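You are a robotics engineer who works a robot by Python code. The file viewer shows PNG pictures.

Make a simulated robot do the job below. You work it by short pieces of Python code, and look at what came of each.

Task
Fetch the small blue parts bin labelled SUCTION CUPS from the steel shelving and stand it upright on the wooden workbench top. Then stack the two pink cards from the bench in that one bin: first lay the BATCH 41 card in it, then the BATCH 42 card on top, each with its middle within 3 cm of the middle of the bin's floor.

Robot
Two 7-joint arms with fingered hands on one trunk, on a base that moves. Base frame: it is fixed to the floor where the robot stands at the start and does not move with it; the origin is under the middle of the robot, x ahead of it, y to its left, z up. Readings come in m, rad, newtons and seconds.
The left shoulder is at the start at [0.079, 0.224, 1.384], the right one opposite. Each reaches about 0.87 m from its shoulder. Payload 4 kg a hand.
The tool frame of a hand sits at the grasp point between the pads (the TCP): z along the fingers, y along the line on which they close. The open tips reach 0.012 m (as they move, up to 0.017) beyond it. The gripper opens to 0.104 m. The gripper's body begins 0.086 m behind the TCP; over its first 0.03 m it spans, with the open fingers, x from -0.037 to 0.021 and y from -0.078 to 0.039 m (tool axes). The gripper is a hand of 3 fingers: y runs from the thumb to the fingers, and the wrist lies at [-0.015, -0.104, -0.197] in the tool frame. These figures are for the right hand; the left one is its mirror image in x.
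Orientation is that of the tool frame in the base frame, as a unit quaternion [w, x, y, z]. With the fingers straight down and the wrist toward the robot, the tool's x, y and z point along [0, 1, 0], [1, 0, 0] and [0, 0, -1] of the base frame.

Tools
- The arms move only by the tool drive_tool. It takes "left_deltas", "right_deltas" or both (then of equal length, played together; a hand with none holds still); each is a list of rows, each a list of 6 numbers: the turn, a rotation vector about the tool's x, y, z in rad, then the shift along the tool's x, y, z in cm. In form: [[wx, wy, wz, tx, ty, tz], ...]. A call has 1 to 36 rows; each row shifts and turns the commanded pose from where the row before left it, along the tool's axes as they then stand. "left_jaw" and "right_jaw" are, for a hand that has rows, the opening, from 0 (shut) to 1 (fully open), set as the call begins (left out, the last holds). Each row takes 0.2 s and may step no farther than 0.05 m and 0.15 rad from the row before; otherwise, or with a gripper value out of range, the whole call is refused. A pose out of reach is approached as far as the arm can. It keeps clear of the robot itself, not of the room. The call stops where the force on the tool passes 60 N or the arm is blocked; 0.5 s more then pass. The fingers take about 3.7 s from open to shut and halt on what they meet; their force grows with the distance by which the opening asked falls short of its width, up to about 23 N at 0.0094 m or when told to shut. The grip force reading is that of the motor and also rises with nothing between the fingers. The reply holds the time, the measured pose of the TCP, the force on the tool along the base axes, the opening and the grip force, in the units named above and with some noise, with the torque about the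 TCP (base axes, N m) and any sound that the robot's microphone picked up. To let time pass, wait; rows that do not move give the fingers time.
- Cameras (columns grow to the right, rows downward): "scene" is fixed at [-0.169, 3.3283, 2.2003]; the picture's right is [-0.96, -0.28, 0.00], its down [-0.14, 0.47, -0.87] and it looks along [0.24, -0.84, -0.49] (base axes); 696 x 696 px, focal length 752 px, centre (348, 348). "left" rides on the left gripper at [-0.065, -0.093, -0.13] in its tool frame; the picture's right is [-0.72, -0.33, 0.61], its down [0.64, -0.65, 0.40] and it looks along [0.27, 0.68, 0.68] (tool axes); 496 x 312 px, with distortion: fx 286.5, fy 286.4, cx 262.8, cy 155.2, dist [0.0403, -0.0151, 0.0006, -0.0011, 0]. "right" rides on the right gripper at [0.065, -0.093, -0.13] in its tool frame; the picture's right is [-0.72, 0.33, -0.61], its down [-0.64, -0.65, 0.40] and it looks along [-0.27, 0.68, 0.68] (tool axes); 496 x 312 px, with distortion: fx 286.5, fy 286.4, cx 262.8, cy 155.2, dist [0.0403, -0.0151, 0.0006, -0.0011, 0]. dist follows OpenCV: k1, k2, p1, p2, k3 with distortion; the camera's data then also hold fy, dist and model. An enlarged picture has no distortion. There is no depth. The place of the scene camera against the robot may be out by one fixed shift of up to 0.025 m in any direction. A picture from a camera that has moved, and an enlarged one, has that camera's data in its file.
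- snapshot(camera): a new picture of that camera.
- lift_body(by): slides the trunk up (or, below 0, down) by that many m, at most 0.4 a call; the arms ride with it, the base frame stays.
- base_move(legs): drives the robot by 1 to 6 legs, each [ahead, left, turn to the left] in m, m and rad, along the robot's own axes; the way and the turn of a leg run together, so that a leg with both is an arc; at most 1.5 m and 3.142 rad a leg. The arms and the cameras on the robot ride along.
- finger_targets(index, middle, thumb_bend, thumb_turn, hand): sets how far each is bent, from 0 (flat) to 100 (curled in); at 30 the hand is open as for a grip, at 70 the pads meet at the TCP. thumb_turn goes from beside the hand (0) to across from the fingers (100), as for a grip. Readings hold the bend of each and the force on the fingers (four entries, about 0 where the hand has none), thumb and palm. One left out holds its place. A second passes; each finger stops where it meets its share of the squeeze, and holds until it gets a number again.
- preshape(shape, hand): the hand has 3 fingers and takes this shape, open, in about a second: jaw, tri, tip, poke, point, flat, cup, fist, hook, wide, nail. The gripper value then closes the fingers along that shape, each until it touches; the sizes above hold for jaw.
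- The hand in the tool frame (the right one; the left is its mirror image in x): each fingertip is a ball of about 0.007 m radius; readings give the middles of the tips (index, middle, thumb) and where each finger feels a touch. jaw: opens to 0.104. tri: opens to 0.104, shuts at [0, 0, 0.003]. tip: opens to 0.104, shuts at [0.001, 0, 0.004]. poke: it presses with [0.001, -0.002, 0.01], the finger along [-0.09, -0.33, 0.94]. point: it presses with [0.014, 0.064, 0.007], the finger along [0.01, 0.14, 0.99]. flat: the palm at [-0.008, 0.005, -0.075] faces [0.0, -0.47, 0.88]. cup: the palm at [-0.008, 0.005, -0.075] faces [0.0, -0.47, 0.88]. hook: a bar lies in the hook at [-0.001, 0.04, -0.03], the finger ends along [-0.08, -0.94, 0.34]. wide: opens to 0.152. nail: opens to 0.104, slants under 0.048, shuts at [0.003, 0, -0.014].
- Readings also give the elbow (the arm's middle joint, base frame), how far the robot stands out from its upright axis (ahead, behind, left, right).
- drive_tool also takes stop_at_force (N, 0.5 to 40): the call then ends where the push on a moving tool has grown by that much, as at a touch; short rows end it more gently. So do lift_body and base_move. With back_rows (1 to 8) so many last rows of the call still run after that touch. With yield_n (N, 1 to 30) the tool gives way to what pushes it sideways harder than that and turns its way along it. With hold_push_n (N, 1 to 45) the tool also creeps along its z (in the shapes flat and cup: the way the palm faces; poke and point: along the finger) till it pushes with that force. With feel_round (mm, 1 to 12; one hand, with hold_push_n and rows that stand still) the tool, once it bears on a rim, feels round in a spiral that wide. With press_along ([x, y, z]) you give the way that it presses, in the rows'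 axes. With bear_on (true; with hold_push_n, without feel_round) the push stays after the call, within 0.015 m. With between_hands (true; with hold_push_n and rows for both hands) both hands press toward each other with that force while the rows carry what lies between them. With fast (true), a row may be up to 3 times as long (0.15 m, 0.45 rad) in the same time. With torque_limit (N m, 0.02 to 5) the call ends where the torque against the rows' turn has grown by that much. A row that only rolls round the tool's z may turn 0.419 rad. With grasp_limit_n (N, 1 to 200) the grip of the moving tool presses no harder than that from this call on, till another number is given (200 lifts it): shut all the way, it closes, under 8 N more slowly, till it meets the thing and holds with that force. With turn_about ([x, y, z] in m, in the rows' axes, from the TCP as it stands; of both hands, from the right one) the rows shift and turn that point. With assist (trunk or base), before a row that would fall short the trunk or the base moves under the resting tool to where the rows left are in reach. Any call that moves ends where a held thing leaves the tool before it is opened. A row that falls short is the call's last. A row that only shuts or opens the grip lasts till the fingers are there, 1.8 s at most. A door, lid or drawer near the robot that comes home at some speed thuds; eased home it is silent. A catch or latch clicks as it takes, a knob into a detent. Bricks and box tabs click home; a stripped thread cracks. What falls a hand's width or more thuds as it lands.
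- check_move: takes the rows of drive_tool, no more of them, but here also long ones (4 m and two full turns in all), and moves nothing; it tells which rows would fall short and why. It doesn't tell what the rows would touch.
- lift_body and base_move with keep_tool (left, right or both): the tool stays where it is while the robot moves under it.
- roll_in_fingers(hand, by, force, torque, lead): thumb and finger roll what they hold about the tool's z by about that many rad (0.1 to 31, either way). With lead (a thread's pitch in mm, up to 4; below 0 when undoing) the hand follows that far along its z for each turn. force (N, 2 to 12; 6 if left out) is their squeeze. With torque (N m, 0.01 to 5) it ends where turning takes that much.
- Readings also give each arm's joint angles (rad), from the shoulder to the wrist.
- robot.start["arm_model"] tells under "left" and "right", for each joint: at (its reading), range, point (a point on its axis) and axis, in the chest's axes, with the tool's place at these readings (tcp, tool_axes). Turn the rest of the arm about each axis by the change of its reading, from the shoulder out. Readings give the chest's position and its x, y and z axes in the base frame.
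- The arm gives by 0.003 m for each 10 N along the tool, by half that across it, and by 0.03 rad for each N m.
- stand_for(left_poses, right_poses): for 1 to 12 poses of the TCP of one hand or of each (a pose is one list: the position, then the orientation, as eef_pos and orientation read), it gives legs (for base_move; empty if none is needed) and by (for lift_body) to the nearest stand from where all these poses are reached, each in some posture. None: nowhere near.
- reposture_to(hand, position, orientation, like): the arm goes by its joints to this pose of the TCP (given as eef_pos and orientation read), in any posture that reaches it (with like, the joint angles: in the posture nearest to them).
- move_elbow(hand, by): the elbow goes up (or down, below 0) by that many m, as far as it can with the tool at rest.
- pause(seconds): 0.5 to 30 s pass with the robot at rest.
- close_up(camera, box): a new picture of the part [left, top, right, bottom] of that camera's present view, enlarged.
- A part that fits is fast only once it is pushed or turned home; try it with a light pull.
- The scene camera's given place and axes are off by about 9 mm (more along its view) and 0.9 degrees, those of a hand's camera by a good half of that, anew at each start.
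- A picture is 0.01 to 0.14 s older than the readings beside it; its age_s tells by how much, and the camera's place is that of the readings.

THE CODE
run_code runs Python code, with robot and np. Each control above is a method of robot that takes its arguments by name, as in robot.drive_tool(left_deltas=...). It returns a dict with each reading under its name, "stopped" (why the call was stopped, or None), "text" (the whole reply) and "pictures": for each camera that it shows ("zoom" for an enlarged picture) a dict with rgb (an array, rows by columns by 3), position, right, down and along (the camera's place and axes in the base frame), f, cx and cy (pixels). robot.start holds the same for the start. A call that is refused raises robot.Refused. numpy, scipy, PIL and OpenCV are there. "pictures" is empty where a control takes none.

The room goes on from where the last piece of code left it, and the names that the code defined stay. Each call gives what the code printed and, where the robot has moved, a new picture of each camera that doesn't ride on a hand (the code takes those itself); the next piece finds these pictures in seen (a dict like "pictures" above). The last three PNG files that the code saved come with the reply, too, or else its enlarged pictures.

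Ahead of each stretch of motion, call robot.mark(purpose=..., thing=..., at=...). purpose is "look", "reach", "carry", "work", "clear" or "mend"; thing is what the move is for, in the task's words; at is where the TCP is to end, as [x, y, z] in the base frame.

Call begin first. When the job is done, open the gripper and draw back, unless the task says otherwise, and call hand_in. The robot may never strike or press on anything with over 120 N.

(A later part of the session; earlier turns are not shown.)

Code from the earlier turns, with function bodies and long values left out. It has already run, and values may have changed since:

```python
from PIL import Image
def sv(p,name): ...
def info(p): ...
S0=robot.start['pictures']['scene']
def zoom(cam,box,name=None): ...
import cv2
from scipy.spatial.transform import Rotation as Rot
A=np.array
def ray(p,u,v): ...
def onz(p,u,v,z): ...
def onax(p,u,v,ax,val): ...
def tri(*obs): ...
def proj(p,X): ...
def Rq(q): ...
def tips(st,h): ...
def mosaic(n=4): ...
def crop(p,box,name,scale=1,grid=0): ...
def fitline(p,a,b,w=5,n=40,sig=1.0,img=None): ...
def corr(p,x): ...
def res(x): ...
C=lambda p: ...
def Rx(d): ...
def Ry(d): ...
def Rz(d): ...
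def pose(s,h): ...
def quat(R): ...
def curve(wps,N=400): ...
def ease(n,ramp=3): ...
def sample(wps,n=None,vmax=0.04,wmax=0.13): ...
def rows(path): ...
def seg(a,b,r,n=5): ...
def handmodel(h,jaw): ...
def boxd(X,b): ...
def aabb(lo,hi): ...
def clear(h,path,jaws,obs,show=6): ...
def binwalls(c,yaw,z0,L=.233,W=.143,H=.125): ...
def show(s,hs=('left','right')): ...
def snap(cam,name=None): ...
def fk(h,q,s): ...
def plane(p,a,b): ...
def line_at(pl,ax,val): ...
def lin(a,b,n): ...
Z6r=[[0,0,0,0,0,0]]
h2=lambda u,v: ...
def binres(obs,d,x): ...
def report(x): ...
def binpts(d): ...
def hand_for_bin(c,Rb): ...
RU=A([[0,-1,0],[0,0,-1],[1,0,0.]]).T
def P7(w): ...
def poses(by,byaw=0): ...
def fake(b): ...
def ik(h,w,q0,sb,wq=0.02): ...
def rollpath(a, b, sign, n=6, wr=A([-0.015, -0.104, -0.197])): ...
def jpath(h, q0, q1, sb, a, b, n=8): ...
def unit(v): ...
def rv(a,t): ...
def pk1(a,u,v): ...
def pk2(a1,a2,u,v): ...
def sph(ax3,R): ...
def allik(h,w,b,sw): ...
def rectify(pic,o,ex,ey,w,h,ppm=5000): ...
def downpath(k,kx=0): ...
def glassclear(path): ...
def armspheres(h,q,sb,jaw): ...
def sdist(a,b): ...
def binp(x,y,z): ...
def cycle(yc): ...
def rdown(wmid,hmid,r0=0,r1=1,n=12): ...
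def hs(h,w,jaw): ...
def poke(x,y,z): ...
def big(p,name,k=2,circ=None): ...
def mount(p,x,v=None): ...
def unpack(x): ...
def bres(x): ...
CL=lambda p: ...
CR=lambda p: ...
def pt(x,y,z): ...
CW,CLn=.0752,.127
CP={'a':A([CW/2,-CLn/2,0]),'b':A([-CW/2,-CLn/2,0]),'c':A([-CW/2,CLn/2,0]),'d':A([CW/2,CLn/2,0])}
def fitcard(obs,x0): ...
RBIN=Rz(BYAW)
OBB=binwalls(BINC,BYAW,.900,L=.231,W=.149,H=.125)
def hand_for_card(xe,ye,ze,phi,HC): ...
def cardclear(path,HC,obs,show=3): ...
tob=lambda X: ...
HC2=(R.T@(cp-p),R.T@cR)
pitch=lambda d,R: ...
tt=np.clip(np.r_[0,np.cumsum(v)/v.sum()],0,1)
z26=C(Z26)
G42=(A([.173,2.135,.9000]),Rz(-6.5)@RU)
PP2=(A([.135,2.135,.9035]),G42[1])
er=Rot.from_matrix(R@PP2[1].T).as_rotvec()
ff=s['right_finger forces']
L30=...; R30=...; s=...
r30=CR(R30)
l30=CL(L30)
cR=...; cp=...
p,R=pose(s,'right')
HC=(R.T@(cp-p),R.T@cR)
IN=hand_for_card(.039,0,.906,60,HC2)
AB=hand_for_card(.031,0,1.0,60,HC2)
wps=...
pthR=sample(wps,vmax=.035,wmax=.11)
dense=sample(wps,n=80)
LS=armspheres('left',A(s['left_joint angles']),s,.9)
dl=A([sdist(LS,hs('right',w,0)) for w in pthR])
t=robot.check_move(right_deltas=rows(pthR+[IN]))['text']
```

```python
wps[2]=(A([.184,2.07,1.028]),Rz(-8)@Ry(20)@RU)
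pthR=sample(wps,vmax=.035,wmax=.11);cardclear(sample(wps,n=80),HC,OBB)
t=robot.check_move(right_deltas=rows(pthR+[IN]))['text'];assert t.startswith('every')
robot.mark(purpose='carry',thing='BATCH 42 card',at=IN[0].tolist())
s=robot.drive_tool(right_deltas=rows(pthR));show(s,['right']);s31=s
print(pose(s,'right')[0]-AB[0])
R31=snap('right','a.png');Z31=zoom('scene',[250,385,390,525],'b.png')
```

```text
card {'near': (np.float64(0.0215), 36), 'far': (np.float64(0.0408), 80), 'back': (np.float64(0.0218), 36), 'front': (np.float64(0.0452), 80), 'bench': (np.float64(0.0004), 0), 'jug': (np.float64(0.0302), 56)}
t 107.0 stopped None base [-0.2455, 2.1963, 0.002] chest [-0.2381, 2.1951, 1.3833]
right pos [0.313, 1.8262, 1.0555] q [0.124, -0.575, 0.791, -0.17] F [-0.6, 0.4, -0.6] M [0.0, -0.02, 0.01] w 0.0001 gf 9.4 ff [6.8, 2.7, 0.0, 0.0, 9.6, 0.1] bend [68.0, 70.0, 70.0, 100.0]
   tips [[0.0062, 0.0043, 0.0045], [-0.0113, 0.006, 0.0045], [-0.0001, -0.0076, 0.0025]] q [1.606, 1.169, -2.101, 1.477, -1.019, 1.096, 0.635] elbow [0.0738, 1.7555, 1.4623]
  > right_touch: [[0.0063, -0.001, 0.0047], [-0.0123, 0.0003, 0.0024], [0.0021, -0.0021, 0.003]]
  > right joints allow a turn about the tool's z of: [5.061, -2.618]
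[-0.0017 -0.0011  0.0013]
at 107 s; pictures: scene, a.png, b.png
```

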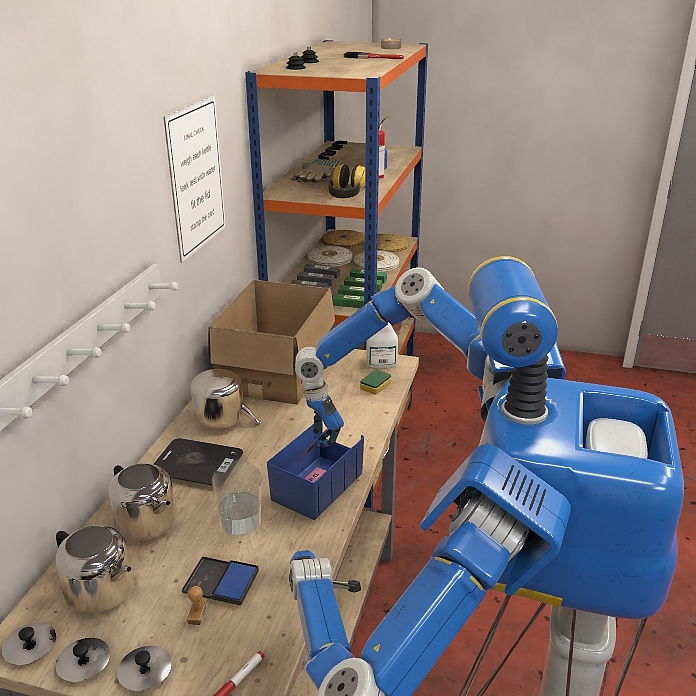

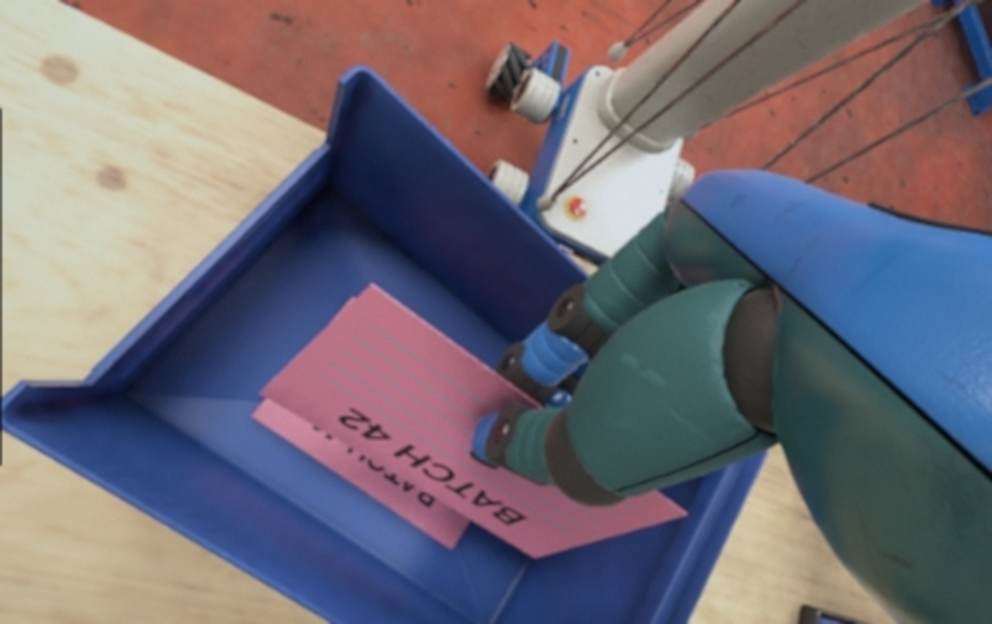

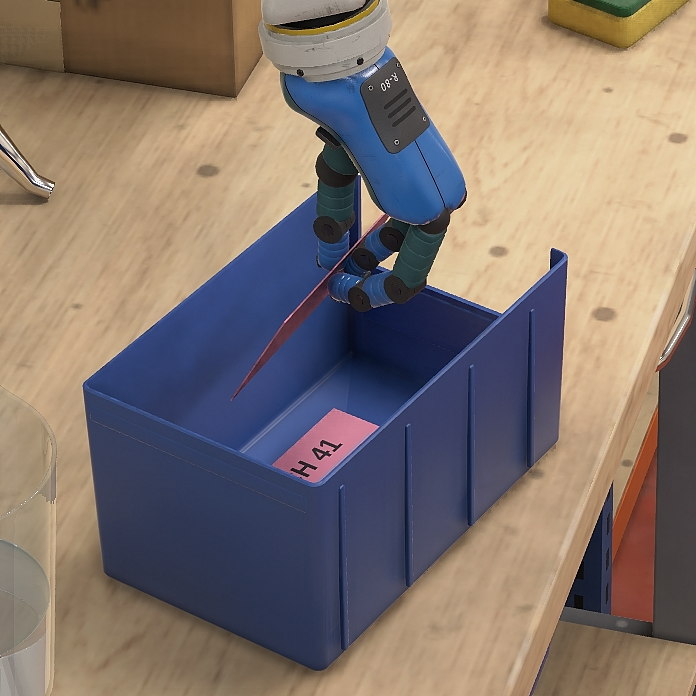

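```python
r31=CR(R31);z31=C(Z31);p,R=pose(s,'right')
cp,cR=fitcard([(r31,'a',h2(260,393)),(r31,'b',h2(372,283)),(r31,'c',h2(687,515)),(r31,'d',h2(534,558)),(z31,'d',(231,401))],np.r_[p+R@HC[0],Rot.from_matrix(R@HC[1]).as_rotvec()])
HC=(R.T@(cp-p),R.T@cR);print([(k,(HC[0]+HC[1]@v).round(4)) for k,v in CP.items()])
print('41',[tob(onz(r31,*h2(*uv),.9055)) for uv in[(251,416),(451,549)]])
IN=hand_for_card(.040,0.001,.9058,62,HC)
path=sample([(p,R),IN],vmax=.014)
clear('right',path,0,OBB,3);print(tob(IN[0]),Rot.from_matrix(RBIN.T@IN[1]@RU.T).as_euler('YXZ',degrees=True))
t=robot.check_move(right_deltas=rows(path))['text'];assert t.startswith('every')
dmin=min((boxd(hs('right',IN,0)[0],OBB['near'])-hs('right',IN,0)[1]))
if dmin>.005:
    s=robot.drive_tool(right_deltas=rows(path));show(s,['right']);s32=s
    print(pose(s,'right')[0]-IN[0])
    R32=snap('right','a.png');Z32=zoom('scene',[250,385,390,525],'b.png')
```

```text
card [0.3272 1.8257 1.0342] [-20.5162  59.8185  -7.5986] res mm [-0.5 -0.3  0.1  0.  -0.1 -0.   0.5  0.3 -0.   0.2]
[('a', array([ 0.0602, -0.0133,  0.0603])), ('b', array([ 0.0585, -0.0057, -0.0144])), ('c', array([-0.0679,  0.006 , -0.0103])), ('d', array([-0.0662, -0.0017,  0.0645]))]
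41 [array([ 0.0454, -0.0628,  0.9055]), array([0.0444, 0.0634, 0.9055])]
   ('fingers', 'near') (0.0089, 9)
   ('palm', 'near') (0.0122, 10)
   ('thumb', 'far') (0.0456, 10)
[ 0.0092 -0.0033  0.9605] [67.8938  5.2472  1.8642]
t 109.5 stopped None base [-0.2455, 2.1963, 0.002] chest [-0.2381, 2.1952, 1.3833]
right pos [0.3288, 1.8282, 0.9615] q [0.133, -0.545, 0.815, -0.142] F [0.0, -0.1, -0.1] M [-0.01, -0.03, -0.01] w 0.0001 gf 10.0 ff [7.6, 2.7, 0.0, 0.0, 10.5, 0.0] bend [68.0, 70.0, 70.0, 100.0]
   tips [[0.0062, 0.0043, 0.0045], [-0.0113, 0.006, 0.0045], [-0.0001, -0.0076, 0.0025]] q [1.358, 1.002, -2.019, 1.194, -0.916, 1.028, 0.517] elbow [0.1015, 1.7781, 1.3891]
  > right_touch: [[0.0061, -0.0013, 0.0016], [-0.0124, 0.0015, 0.0031], [0.0015, -0.0028, 0.0031]]
  > right joints allow a turn about the tool's z of: [6.283, -2.618]
[0.0014 0.0001 0.001 ]
at 109 s; pictures: scene, a.png, b.png
```

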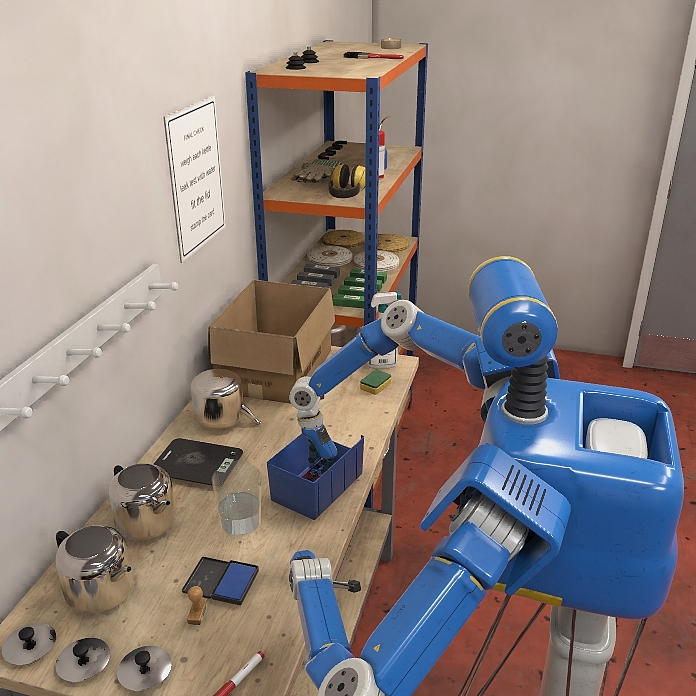

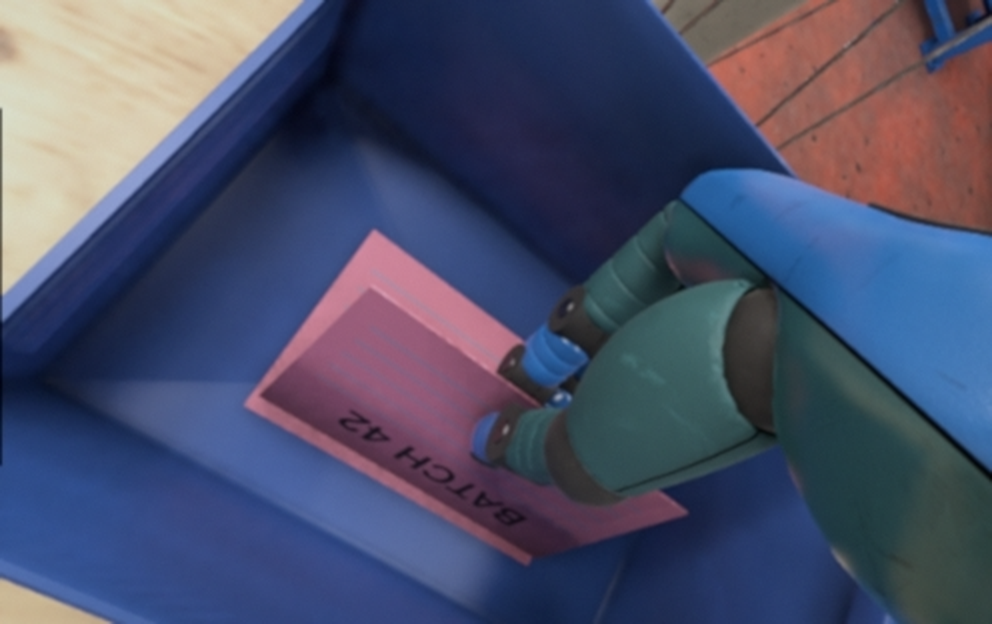

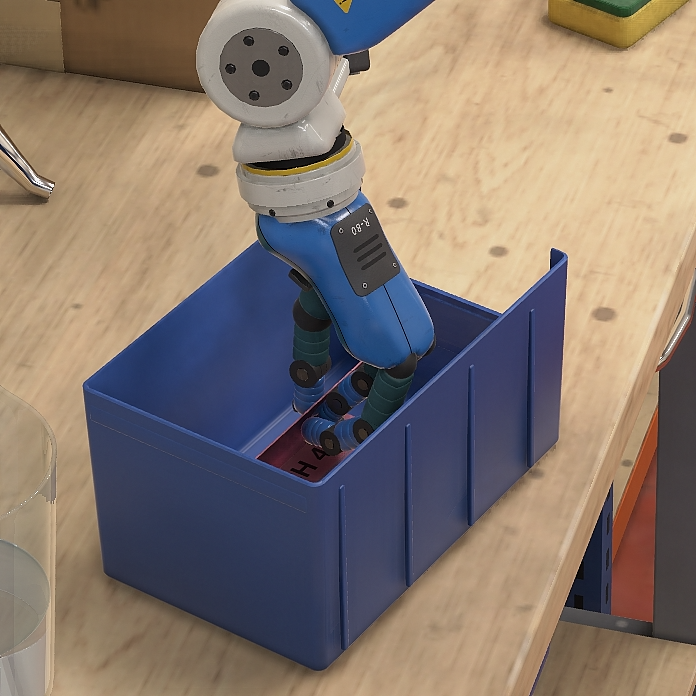

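```python
p,R=pose(s,'right');pb=tob(p);print(pb)
W1=(binp(pb[0]-.015,pb[1],pb[2]+.010),RBIN@Ry(78.5)@RU)
OUT=(binp(pb[0]-.018,pb[1]+.002,1.065),RBIN@Ry(66)@RU)
wps=[(p,R),W1,(binp(pb[0]-.015,pb[1],pb[2]+.04),RBIN@Ry(77)@RU),OUT]
fp,fr=curve(wps);path=list(zip(fp(tt),fr(tt).as_matrix()))
clear('right',sample(wps,n=200),.17,OBB,2)
t=robot.check_move(right_deltas=rows(path))['text'];assert t.startswith('every')
robot.mark(purpose='clear',thing='BATCH 42 card',at=OUT[0].tolist())
s=robot.drive_tool(right_deltas=Z6r+rows(path),right_jaw=0.17);show(s,['right']);s33=s
R33=snap('right','a.png');Z33=zoom('scene',[250,385,390,525],'b.png');ZR33=zoom('right',[90,135,290,290]);big(ZR33,'c.png')
```

```text
[ 0.0105 -0.0028  0.9615]
   ('fingers', 'near') (0.0086, 18)
   ('palm', 'near') (0.0126, 18)
t 113.5 stopped None base [-0.2455, 2.1963, 0.002] chest [-0.2382, 2.1952, 1.3832]
right pos [0.3101, 1.8356, 1.0642] q [0.124, -0.58, 0.788, -0.165] F [-0.2, -0.1, 0.4] M [-0.01, 0.0, 0.03] w 0.0177 gf 0.0 ff [0.1, 0.0, 0.0, 0.1, 0.0, 0.0] bend [63.0, 63.0, 63.0, 100.0]
   tips [[0.0054, 0.0159, 0.0047], [-0.0104, 0.0154, 0.0042], [-0.0002, -0.0168, 0.0028]] q [1.623, 1.171, -2.094, 1.501, -1.016, 1.115, 0.646] elbow [0.0763, 1.7549, 1.4688]
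  > right joints allow a turn about the tool's z of: [4.887, -2.618]
at 113 s; pictures: scene, a.png, b.png, c.png
```

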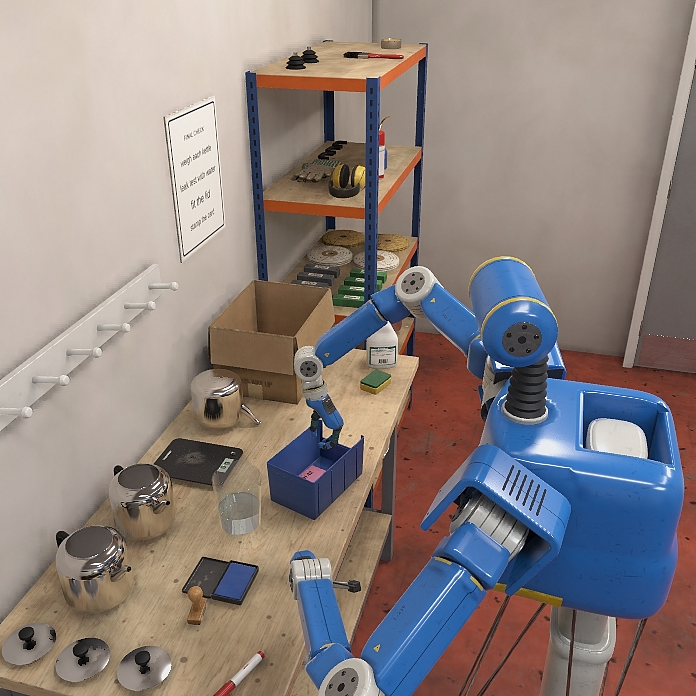

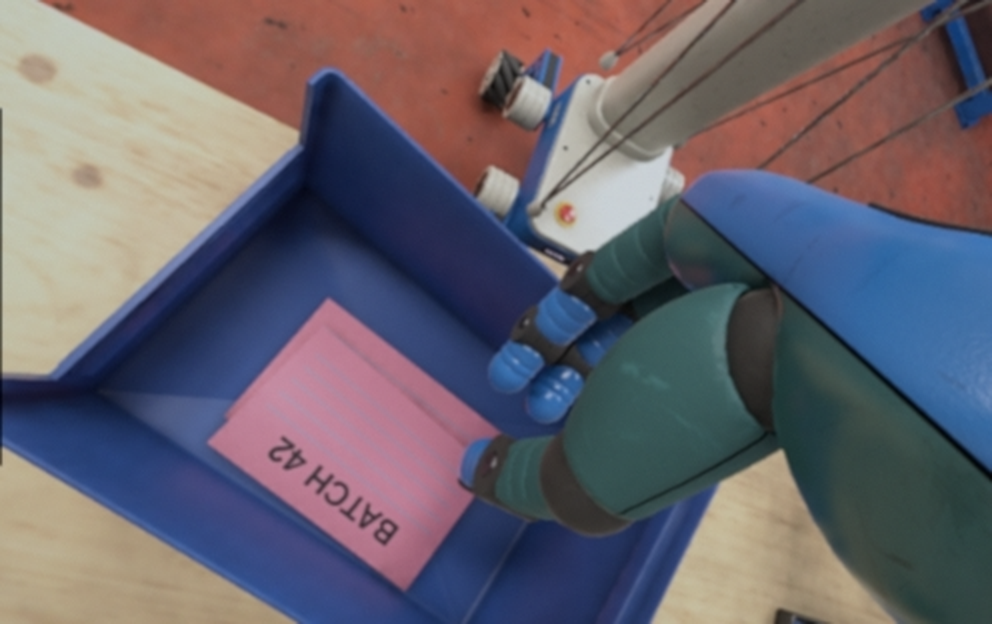

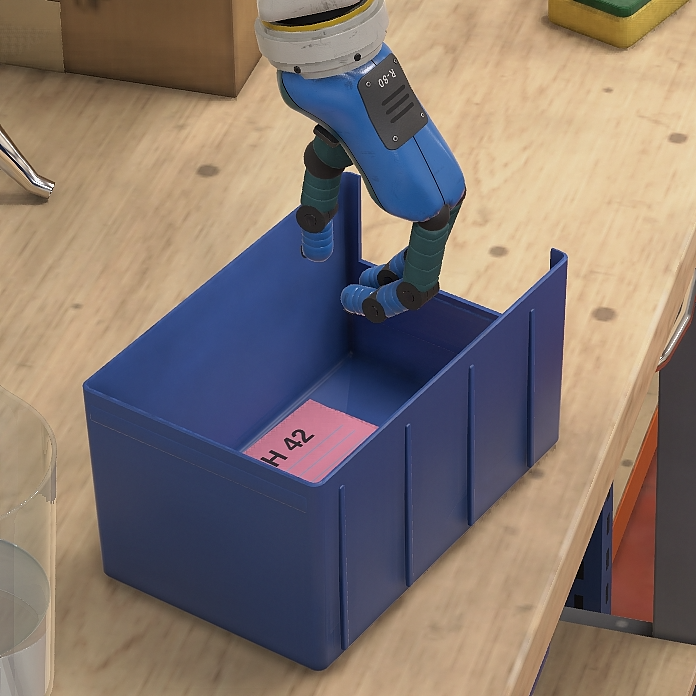

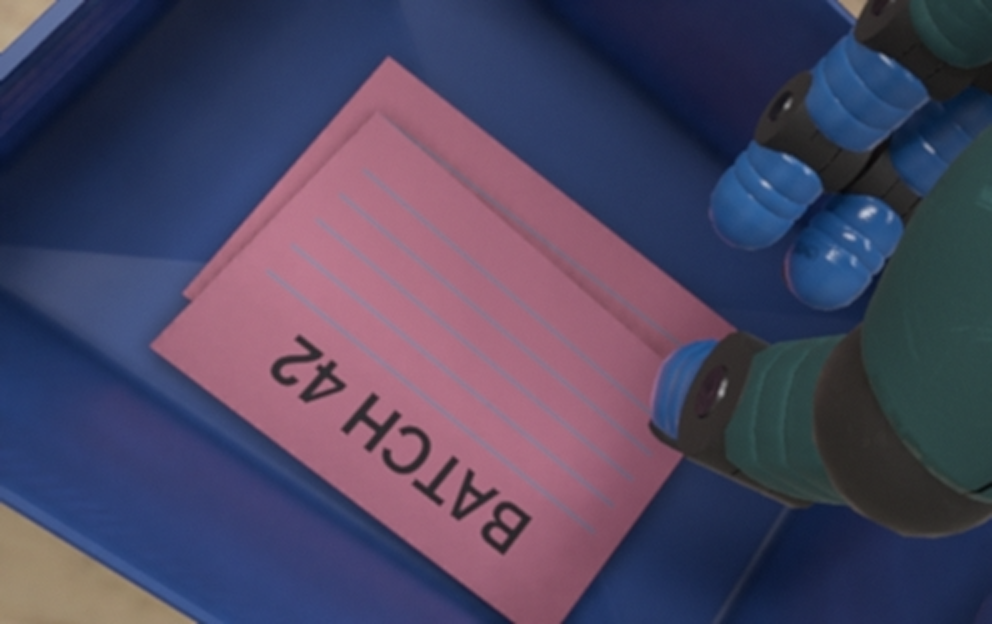

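```python
r33=CR(R33);z33=C(Z33);zr33=CR(ZR33)
ZS33=zoom('scene',[292,448,336,492],'a.png')
cp,cR=fitcard([(zr33,'a',h2(150,346)),(zr33,'b',h2(378,112)),(r33,'d',h2(405,591)),(r33,'a',h2(207,442)),(z33,'a',(310,399))],np.r_[binp(.02,0,.906),0,0,-.3])
print('42',tob(cp),[tob(cp+cR@v) for v in CP.values()])
for zz in(.9055,.907):
    a,b_,d=[tob(onz(pp,*h2(*uv),zz)) for pp,uv in[(zr33,(150,346)),(zr33,(378,112)),(r33,(405,591))]]
    print(zz,'42',a,b_,d,'centre',(b_+d)/2,np.linalg.norm(a-b_),np.linalg.norm(a-d),'scene a',tob(onz(z33,310,399,zz)))
    a,b_,c_=[tob(onz(zr33,*h2(*uv),zz)) for uv in[(182,295),(389,56),(738,330)]];print('   41',a,b_,c_,'scene a',tob(onz(z26,333,408,zz)))
print('floor',[tob(onz(r33,*h2(*uv),.905)) for uv in[(97,388),(304,190)]],'rim',[tob(onz(r33,*h2(*uv),1.0245)) for uv in[(326,66),(560,282),(2,439),(297,622)]])
ZRw=zoom('right',[40,80,400,312]);big(ZRw,'b.png')
ZRn=zoom('right',[95,140,195,230]);big(ZRn,'c.png')
```

```text
card [0.3446 1.8312 0.908 ] [-20.5066   1.2112  -1.4196] res mm [-0.1  0.2  0.   0.1  0.  -0.   0.   0.7  1.2  0.1]
42 [0.0247 0.0048 0.908 ] [array([ 0.059 , -0.0605,  0.9088]), array([-0.0161, -0.0566,  0.9104]), array([-0.0095,  0.0702,  0.9073]), array([0.0656, 0.0663, 0.9057])]
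0.9055 42 [ 0.0591 -0.0605  0.9055] [-0.0168 -0.0565  0.9055] [0.0656 0.0663 0.9055] centre [0.0244 0.0049 0.9055] 0.07601428981850138 0.12699308510531357 scene a [ 0.0624 -0.0634  0.9055]
   41 [ 0.046  -0.0628  0.9055] [-0.03   -0.0638  0.9055] [-0.0314  0.0619  0.9055] scene a [ 0.0469 -0.0637  0.9055]
0.907 42 [ 0.059  -0.0606  0.907 ] [-0.0166 -0.0565  0.907 ] [0.0654 0.0657 0.907 ] centre [0.0244 0.0046 0.907 ] 0.07565749774881923 0.12639701131736897 scene a [ 0.0612 -0.0618  0.907 ]
   41 [ 0.0459 -0.0628  0.907 ] [-0.0297 -0.0638  0.907 ] [-0.0311  0.0613  0.907 ] scene a [ 0.0458 -0.0621  0.907 ]
floor [array([ 0.065 , -0.1116,  0.905 ]), array([-0.0666, -0.1099,  0.905 ])] rim [array([-0.0714, -0.117 ,  1.0245]), array([-0.0725, -0.0022,  1.0245]), array([ 0.0719, -0.1023,  1.0245]), array([ 0.0735, -0.0076,  1.0245])]
at 113 s; pictures: a.png, b.png, c.png
```

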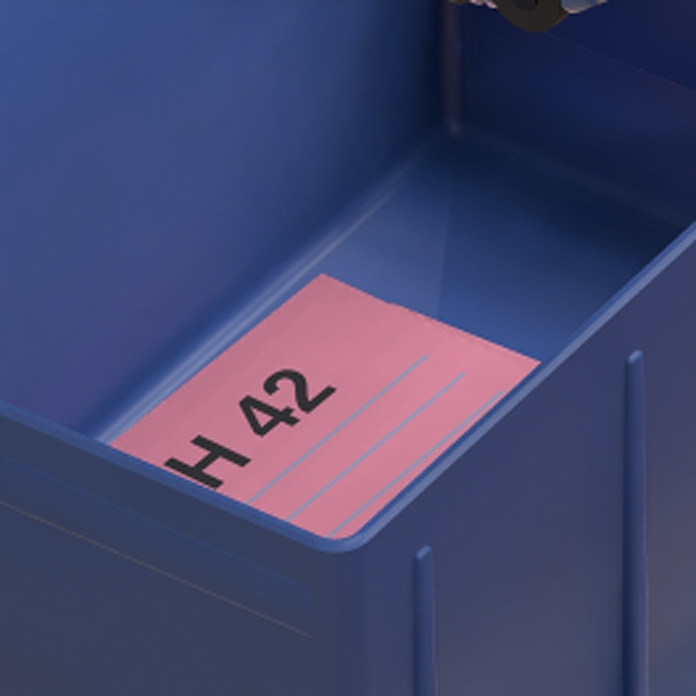

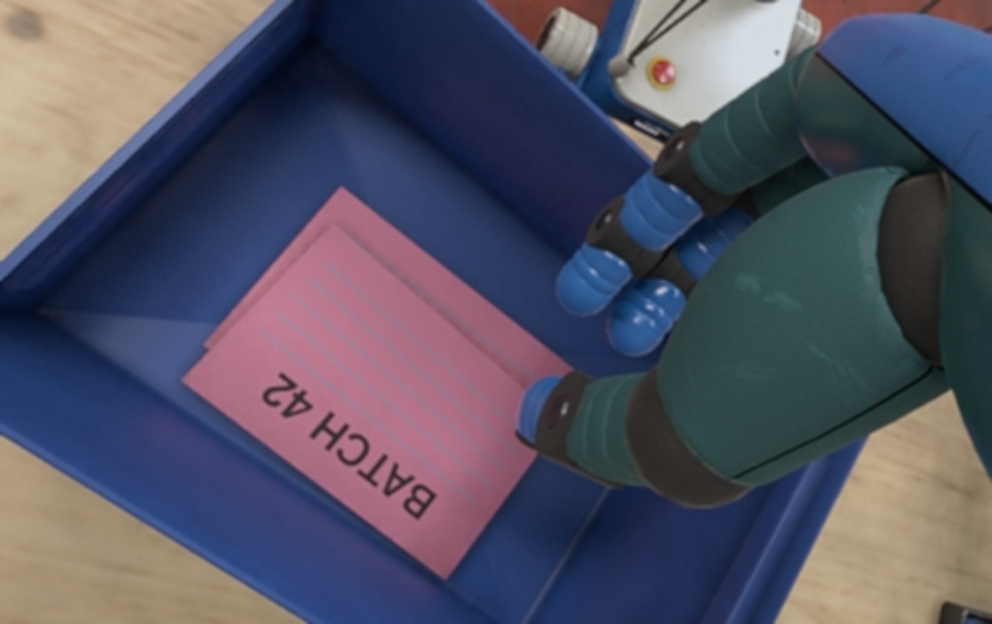

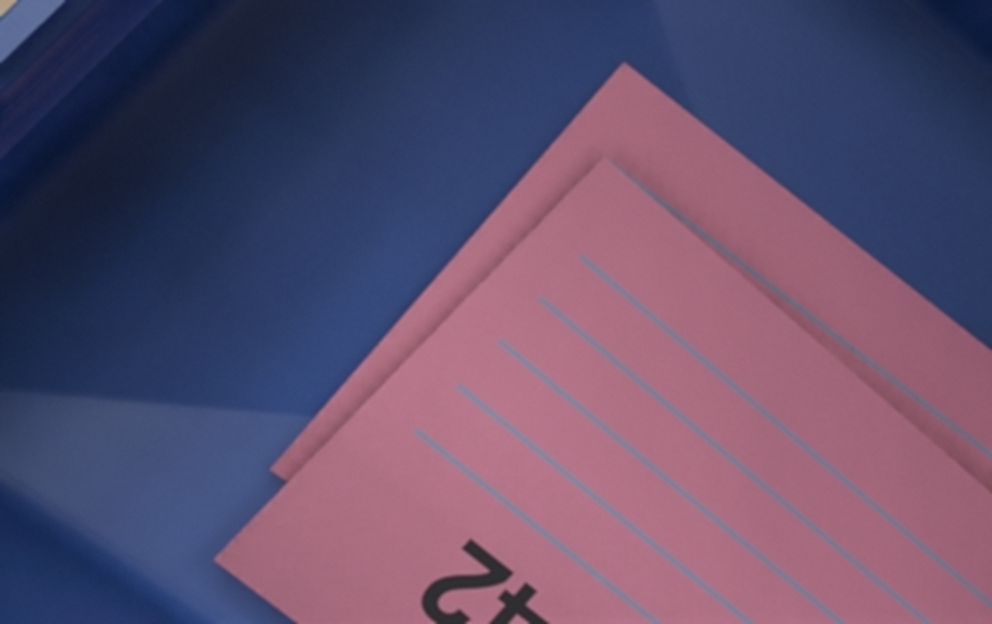

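```python
acc=None
for i in range(6):
    zz=zoom('right',[30,70,330,312]);acc=zz['rgb'].astype(float) if acc is None else acc+zz['rgb']
zz=CR(zz);zz['rgb']=(acc/6).astype(np.float32)
def topview(pic,z):
    im=rectify(pic,binp(-.09,-.13,z),RBIN[:,1],RBIN[:,0],.26,.18,4000)
    g=np.log(np.clip(im.astype(float).sum(2),20,None));lo,hi=np.percentile(g[g>3.1],[1,80]);g=np.clip((g-lo)/(hi-lo),0,1)
    o=np.repeat((g*255).astype(np.uint8)[...,None],3,2)
    pink=im[...,0]>im[...,2];o[pink]=np.clip(im[pink],0,255).astype(np.uint8)
    for x in(-.07,-.06,0,.06,.07):
        for u in(0,500,1020): cv2.line(o,(u,int((x+.09)*4000)),(u+20,int((x+.09)*4000)),(255,255,0),1)
    for y in(-.11,0,.11):
        for v in(0,350,700): cv2.line(o,(int((y+.13)*4000),v),(int((y+.13)*4000),v+20),(255,255,0),1)
    return o
Image.fromarray(topview(zz,.9055)).save('a.png')
Image.fromarray(topview(C(zoom('scene',[285,440,345,500])),.9055)).save('b.png')
print(tob(zz['position']))
```

```text
[ 0.0249 -0.0674  1.2251]
at 113 s; pictures: a.png, b.png
```

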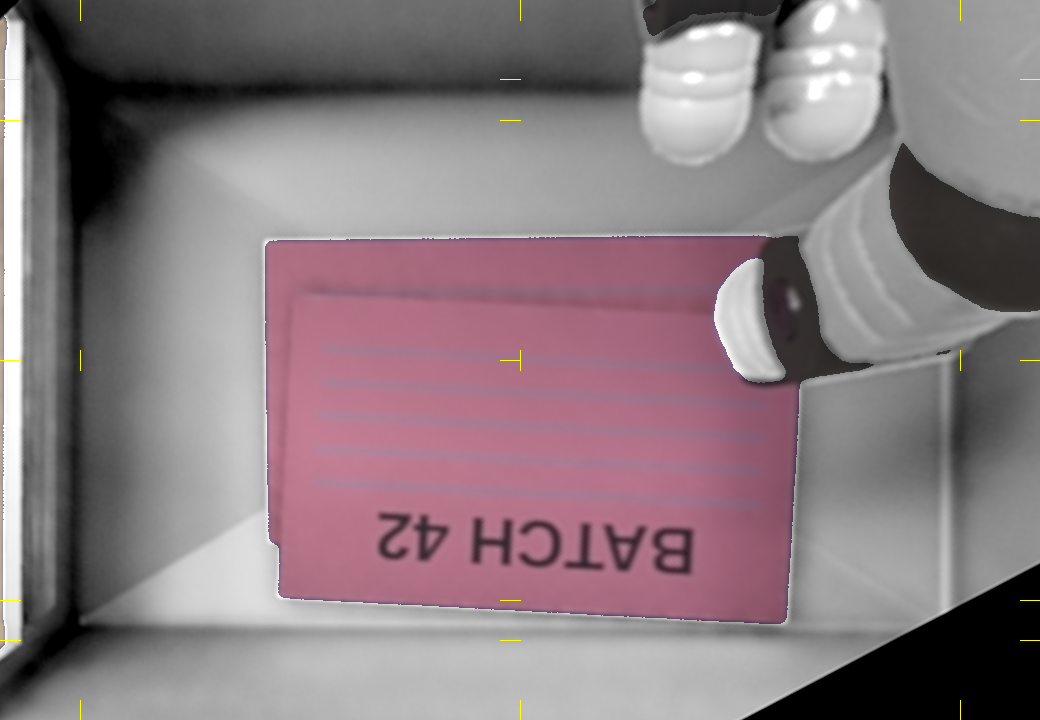

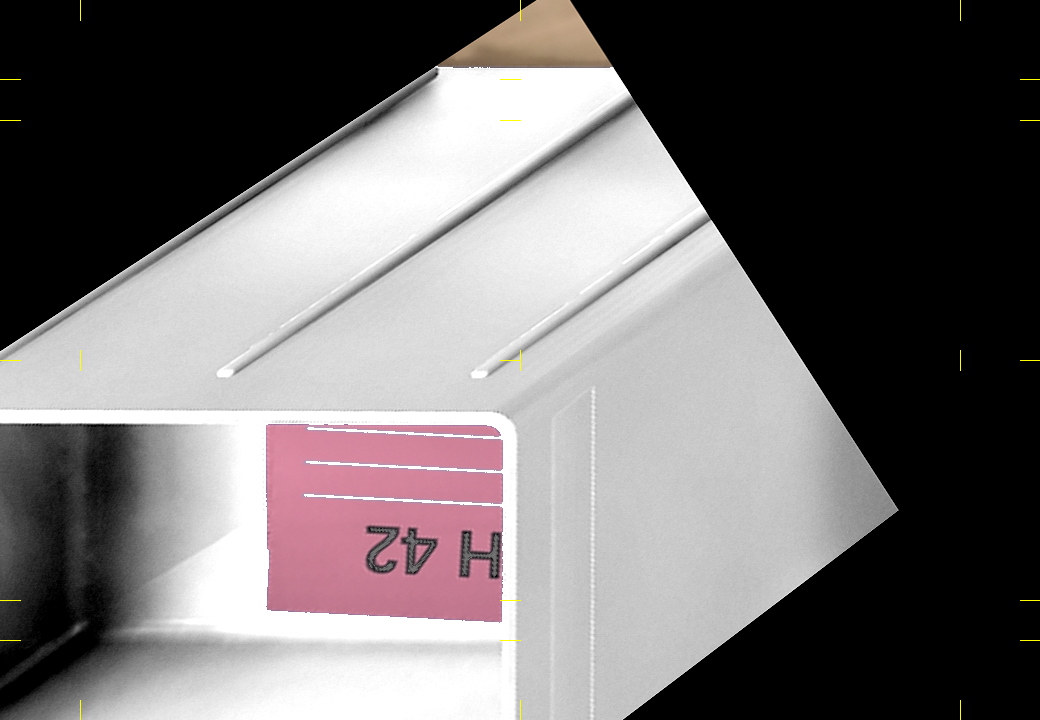

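```python
p,R=pose(s,'right');pl_,Rl_=pose(s,'left')
END=(A([.19,1.87,1.17]),RBIN@Ry(58)@RU)
pthR=sample([(p,R),(p+[-.03,.009,.045],RBIN@Ry(64)@RU),END],n=10)
pthL=sample([(pl_,Rl_),(pl_+[-.04,.02,.04],Rl_)],n=10)
clear('right',pthR,np.linspace(.17,1,11),OBB,2)
t=robot.check_move(left_deltas=rows(pthL),right_deltas=rows(pthR))['text'];print(t);assert t.startswith('every')
robot.mark(purpose='clear',thing='small blue parts bin labelled SUCTION CUPS',at=END[0].tolist())
s=robot.drive_tool(left_deltas=rows(pthL),right_deltas=rows(pthR),left_jaw=1.0,right_jaw=1.0);show(s)
R34=snap('right','a.png');Z34=zoom('scene',[250,385,390,525],'b.png')
Sf=snap('scene')
Image.fromarray(np.hstack([S0['rgb'][:,:440],Sf['rgb'][:,:440]])).resize((1320,1044),Image.LANCZOS).save('c.png')
```

```text
('fingers', 'near') (0.0353, 1)
   ('thumb', 'far') (0.0695, 0)
every row is in reach
left fingertips at the last pose, as now bent (base frame): [[0.182, 2.232, 1.047], [0.163, 2.313, 1.091], [0.16, 2.262, 1.068]]
right fingertips at the last pose, as now bent (base frame): [[0.178, 1.868, 1.158], [0.183, 1.884, 1.158], [0.206, 1.866, 1.176]]
t 116.6 stopped None base [-0.2455, 2.1963, 0.002] chest [-0.2393, 2.1957, 1.3818]
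left pos [0.1643, 2.2932, 1.0369] q [0.088, 0.962, 0.258, 0.023] F [0.9, 0.0, -0.3] M [0.02, 0.03, 0.01] w 0.0 gf 0.0 ff [0.0, 0.1, 0.1, 0.0, 0.1, 0.1] bend [28.0, 100.0, 99.0, 87.0]
   tips [[-0.0139, 0.0628, -0.0004], [0.0091, -0.0073, -0.0573], [-0.0188, 0.031, -0.0273]] q [0.459, 1.18, -0.96, 2.295, 0.864, -0.621, 0.178] elbow [-0.0478, 2.6978, 1.2712]
right pos [0.1904, 1.871, 1.1697] q [0.162, -0.569, 0.775, -0.222] F [0.5, 0.3, -0.6] M [-0.01, 0.01, 0.02] w 0.0994 gf 0.0 ff [0.0, 0.0, 0.0, 0.1, 0.1, 0.0] bend [30.0, 30.0, 33.0, 97.0]
   tips [[0.006, 0.059, 0.0028], [-0.0112, 0.0594, 0.004], [-0.0001, -0.0593, 0.0019]] q [1.937, 1.604, -2.112, 2.204, -1.312, 1.182, 1.08] elbow [-0.0433, 1.6989, 1.5223]
  > left joints allow a turn about the tool's z of: [5.061, -2.094]
  > right joints allow a turn about the tool's z of: [1.571, -1.92]
at 117 s; pictures: scene, a.png, b.png, c.png
```

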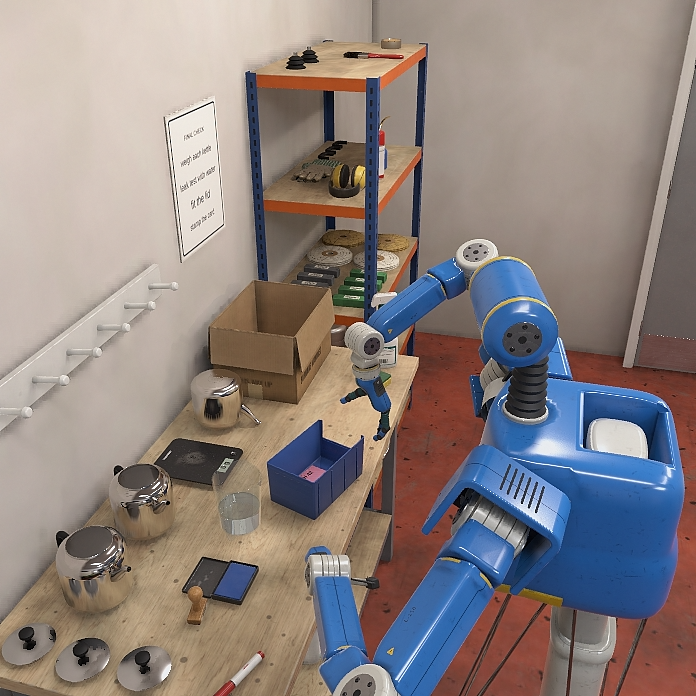

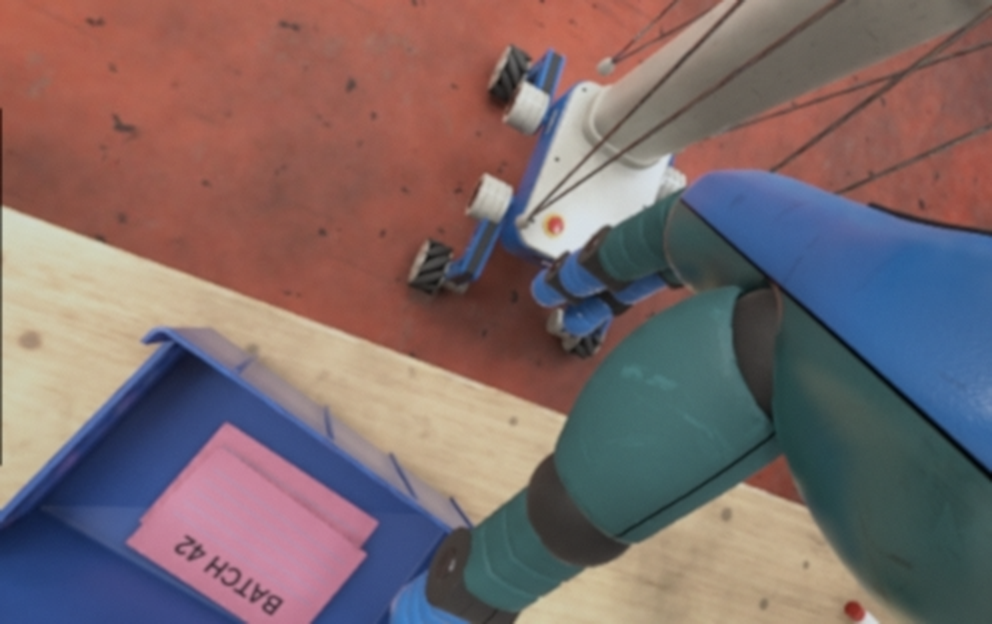

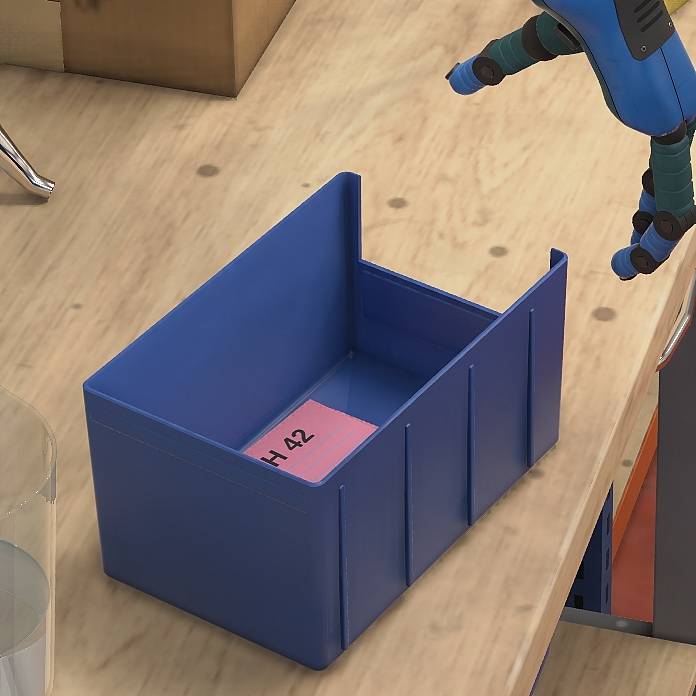

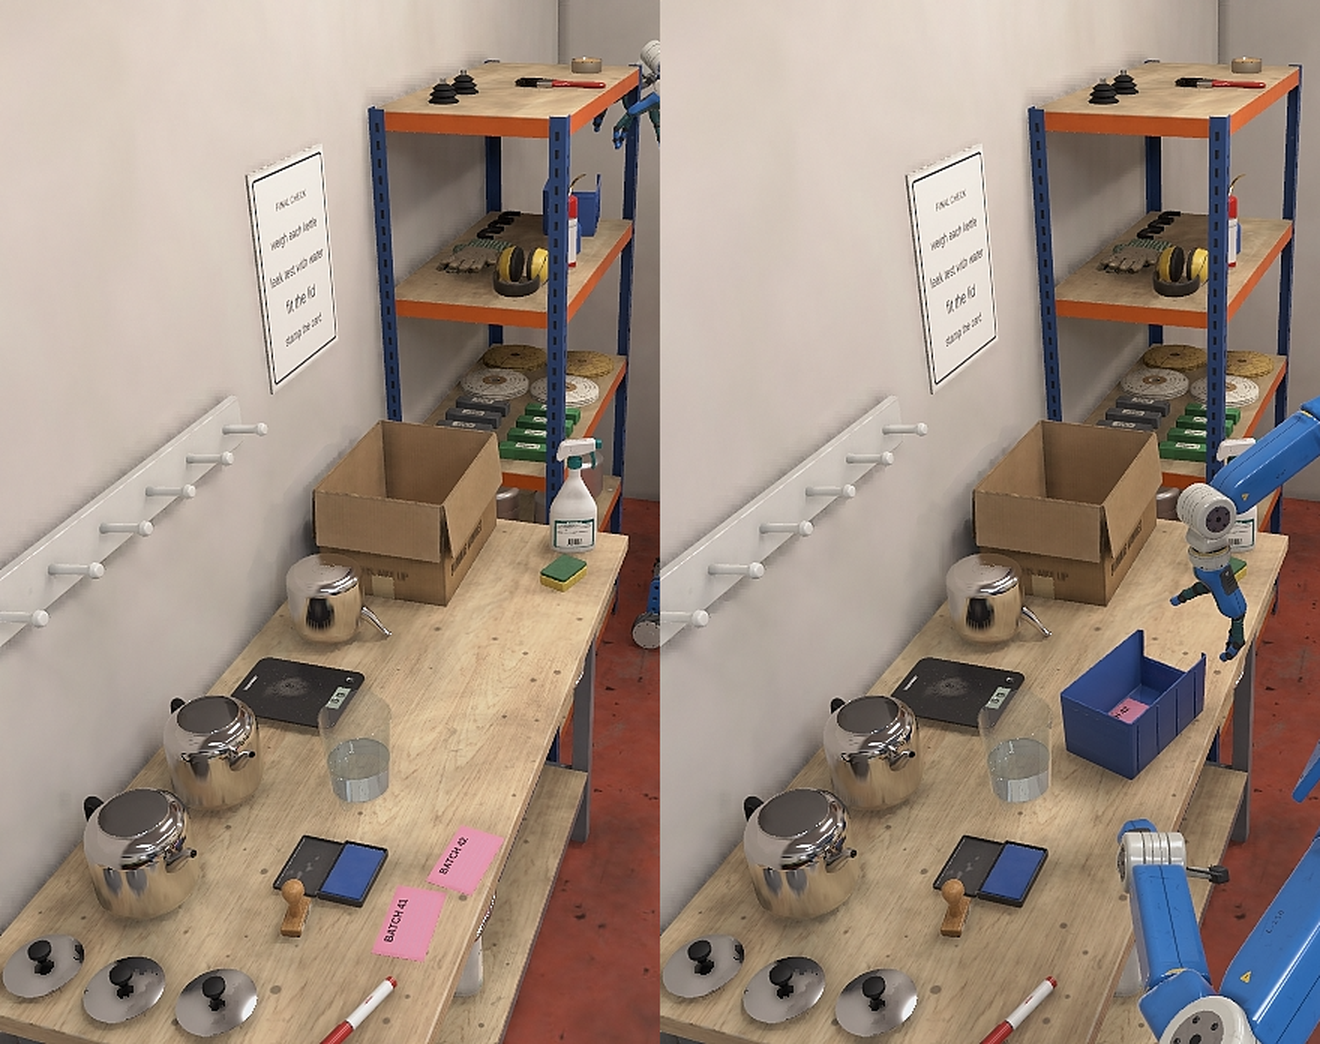

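```python
robot.mark(purpose='clear',thing='BATCH 42 card',at=s['left_eef_pos'])
s=robot.preshape(shape='jaw',hand='left');show(s,['left'])
acc=None
for i in range(5):
    zz=zoom('right',[0,155,250,312]);acc=zz['rgb'].astype(float) if acc is None else acc+zz['rgb']
zz=CR(zz);zz['rgb']=(acc/5).astype(np.float32)
Image.fromarray(topview(zz,.9065)).save('a.png')
r34=CR(R34)
for nm,zc_,uvs in[('42',.908,[(126,542),(367,555)]),('41',.906,[(139,522),(379,523)])]:
    c=np.mean([tob(onz(r34,*h2(*uv),zc_)) for uv in uvs],0);print(nm,c,np.hypot(*c[:2]))
print('floor corner',tob(onz(r34,*h2(42,507),.906)))
```

```text
t 117.5 stopped None base [-0.2455, 2.1963, 0.002] chest [-0.2392, 2.1956, 1.3818]
left pos [0.1627, 2.2943, 1.037] q [0.087, 0.962, 0.258, 0.023] F [-0.2, 0.0, 0.4] M [-0.02, -0.01, 0.01] w 0.0942 gf 0.1 ff [0.0, 0.1, 0.0, 0.0, 0.1, 0.1] bend [31.0, 37.0, 32.0, 98.0]
   tips [[-0.0065, 0.058, 0.0034], [0.0113, 0.05, 0.0041], [-0.002, -0.0548, 0.0026]] q [0.459, 1.183, -0.958, 2.297, 0.866, -0.621, 0.178] elbow [-0.047, 2.6961, 1.2733]
42 [0.0233 0.005  0.908 ] 0.02381663769442458
41 [0.0064 0.0005 0.906 ] 0.006433778161783866
floor corner [ 0.0643 -0.1102  0.906 ]
at 118 s; pictures: scene, a.png
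```

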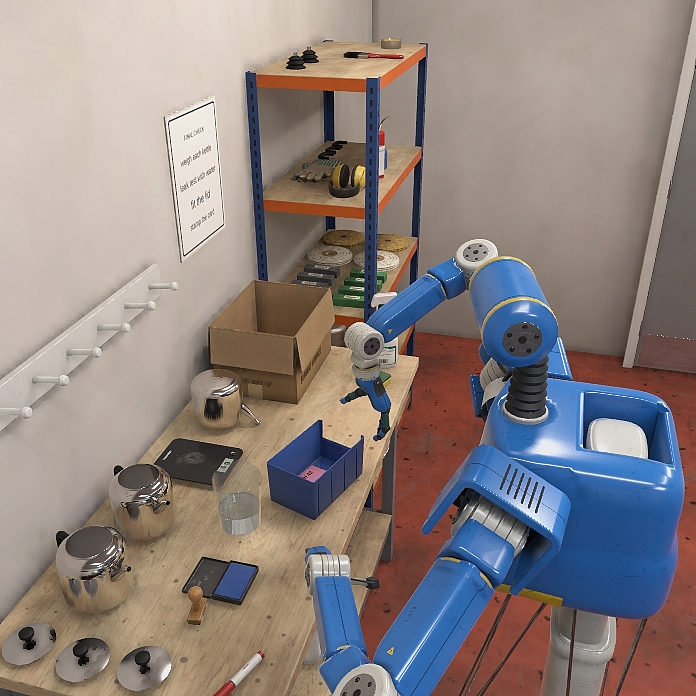

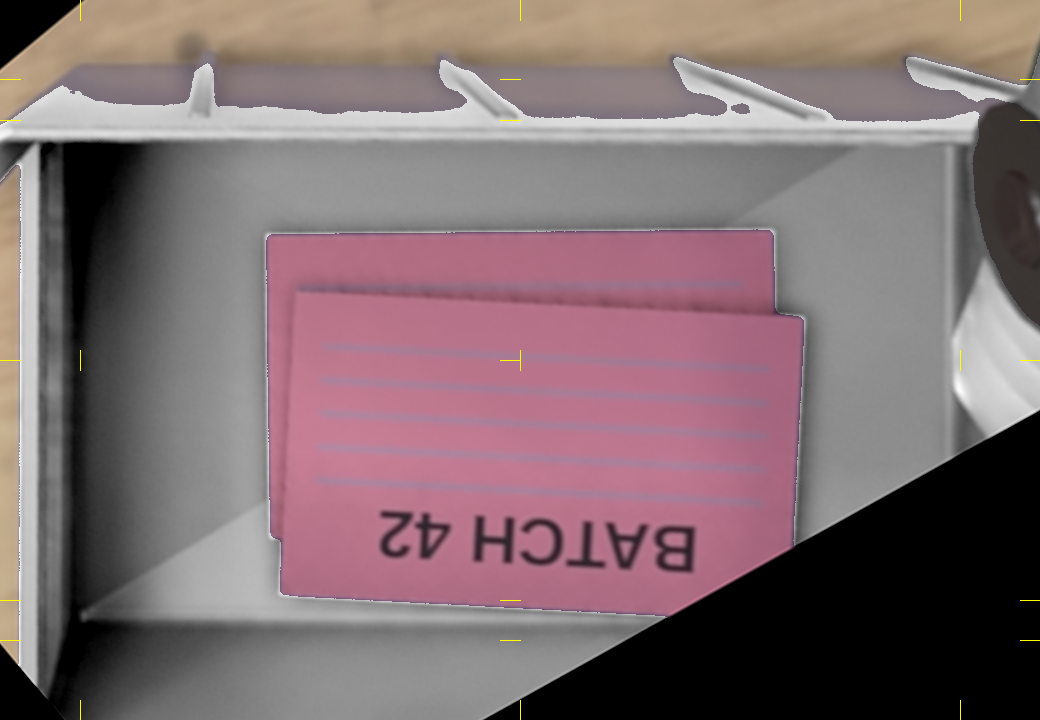

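Request:
hand_in()

```text
Handed in.
```

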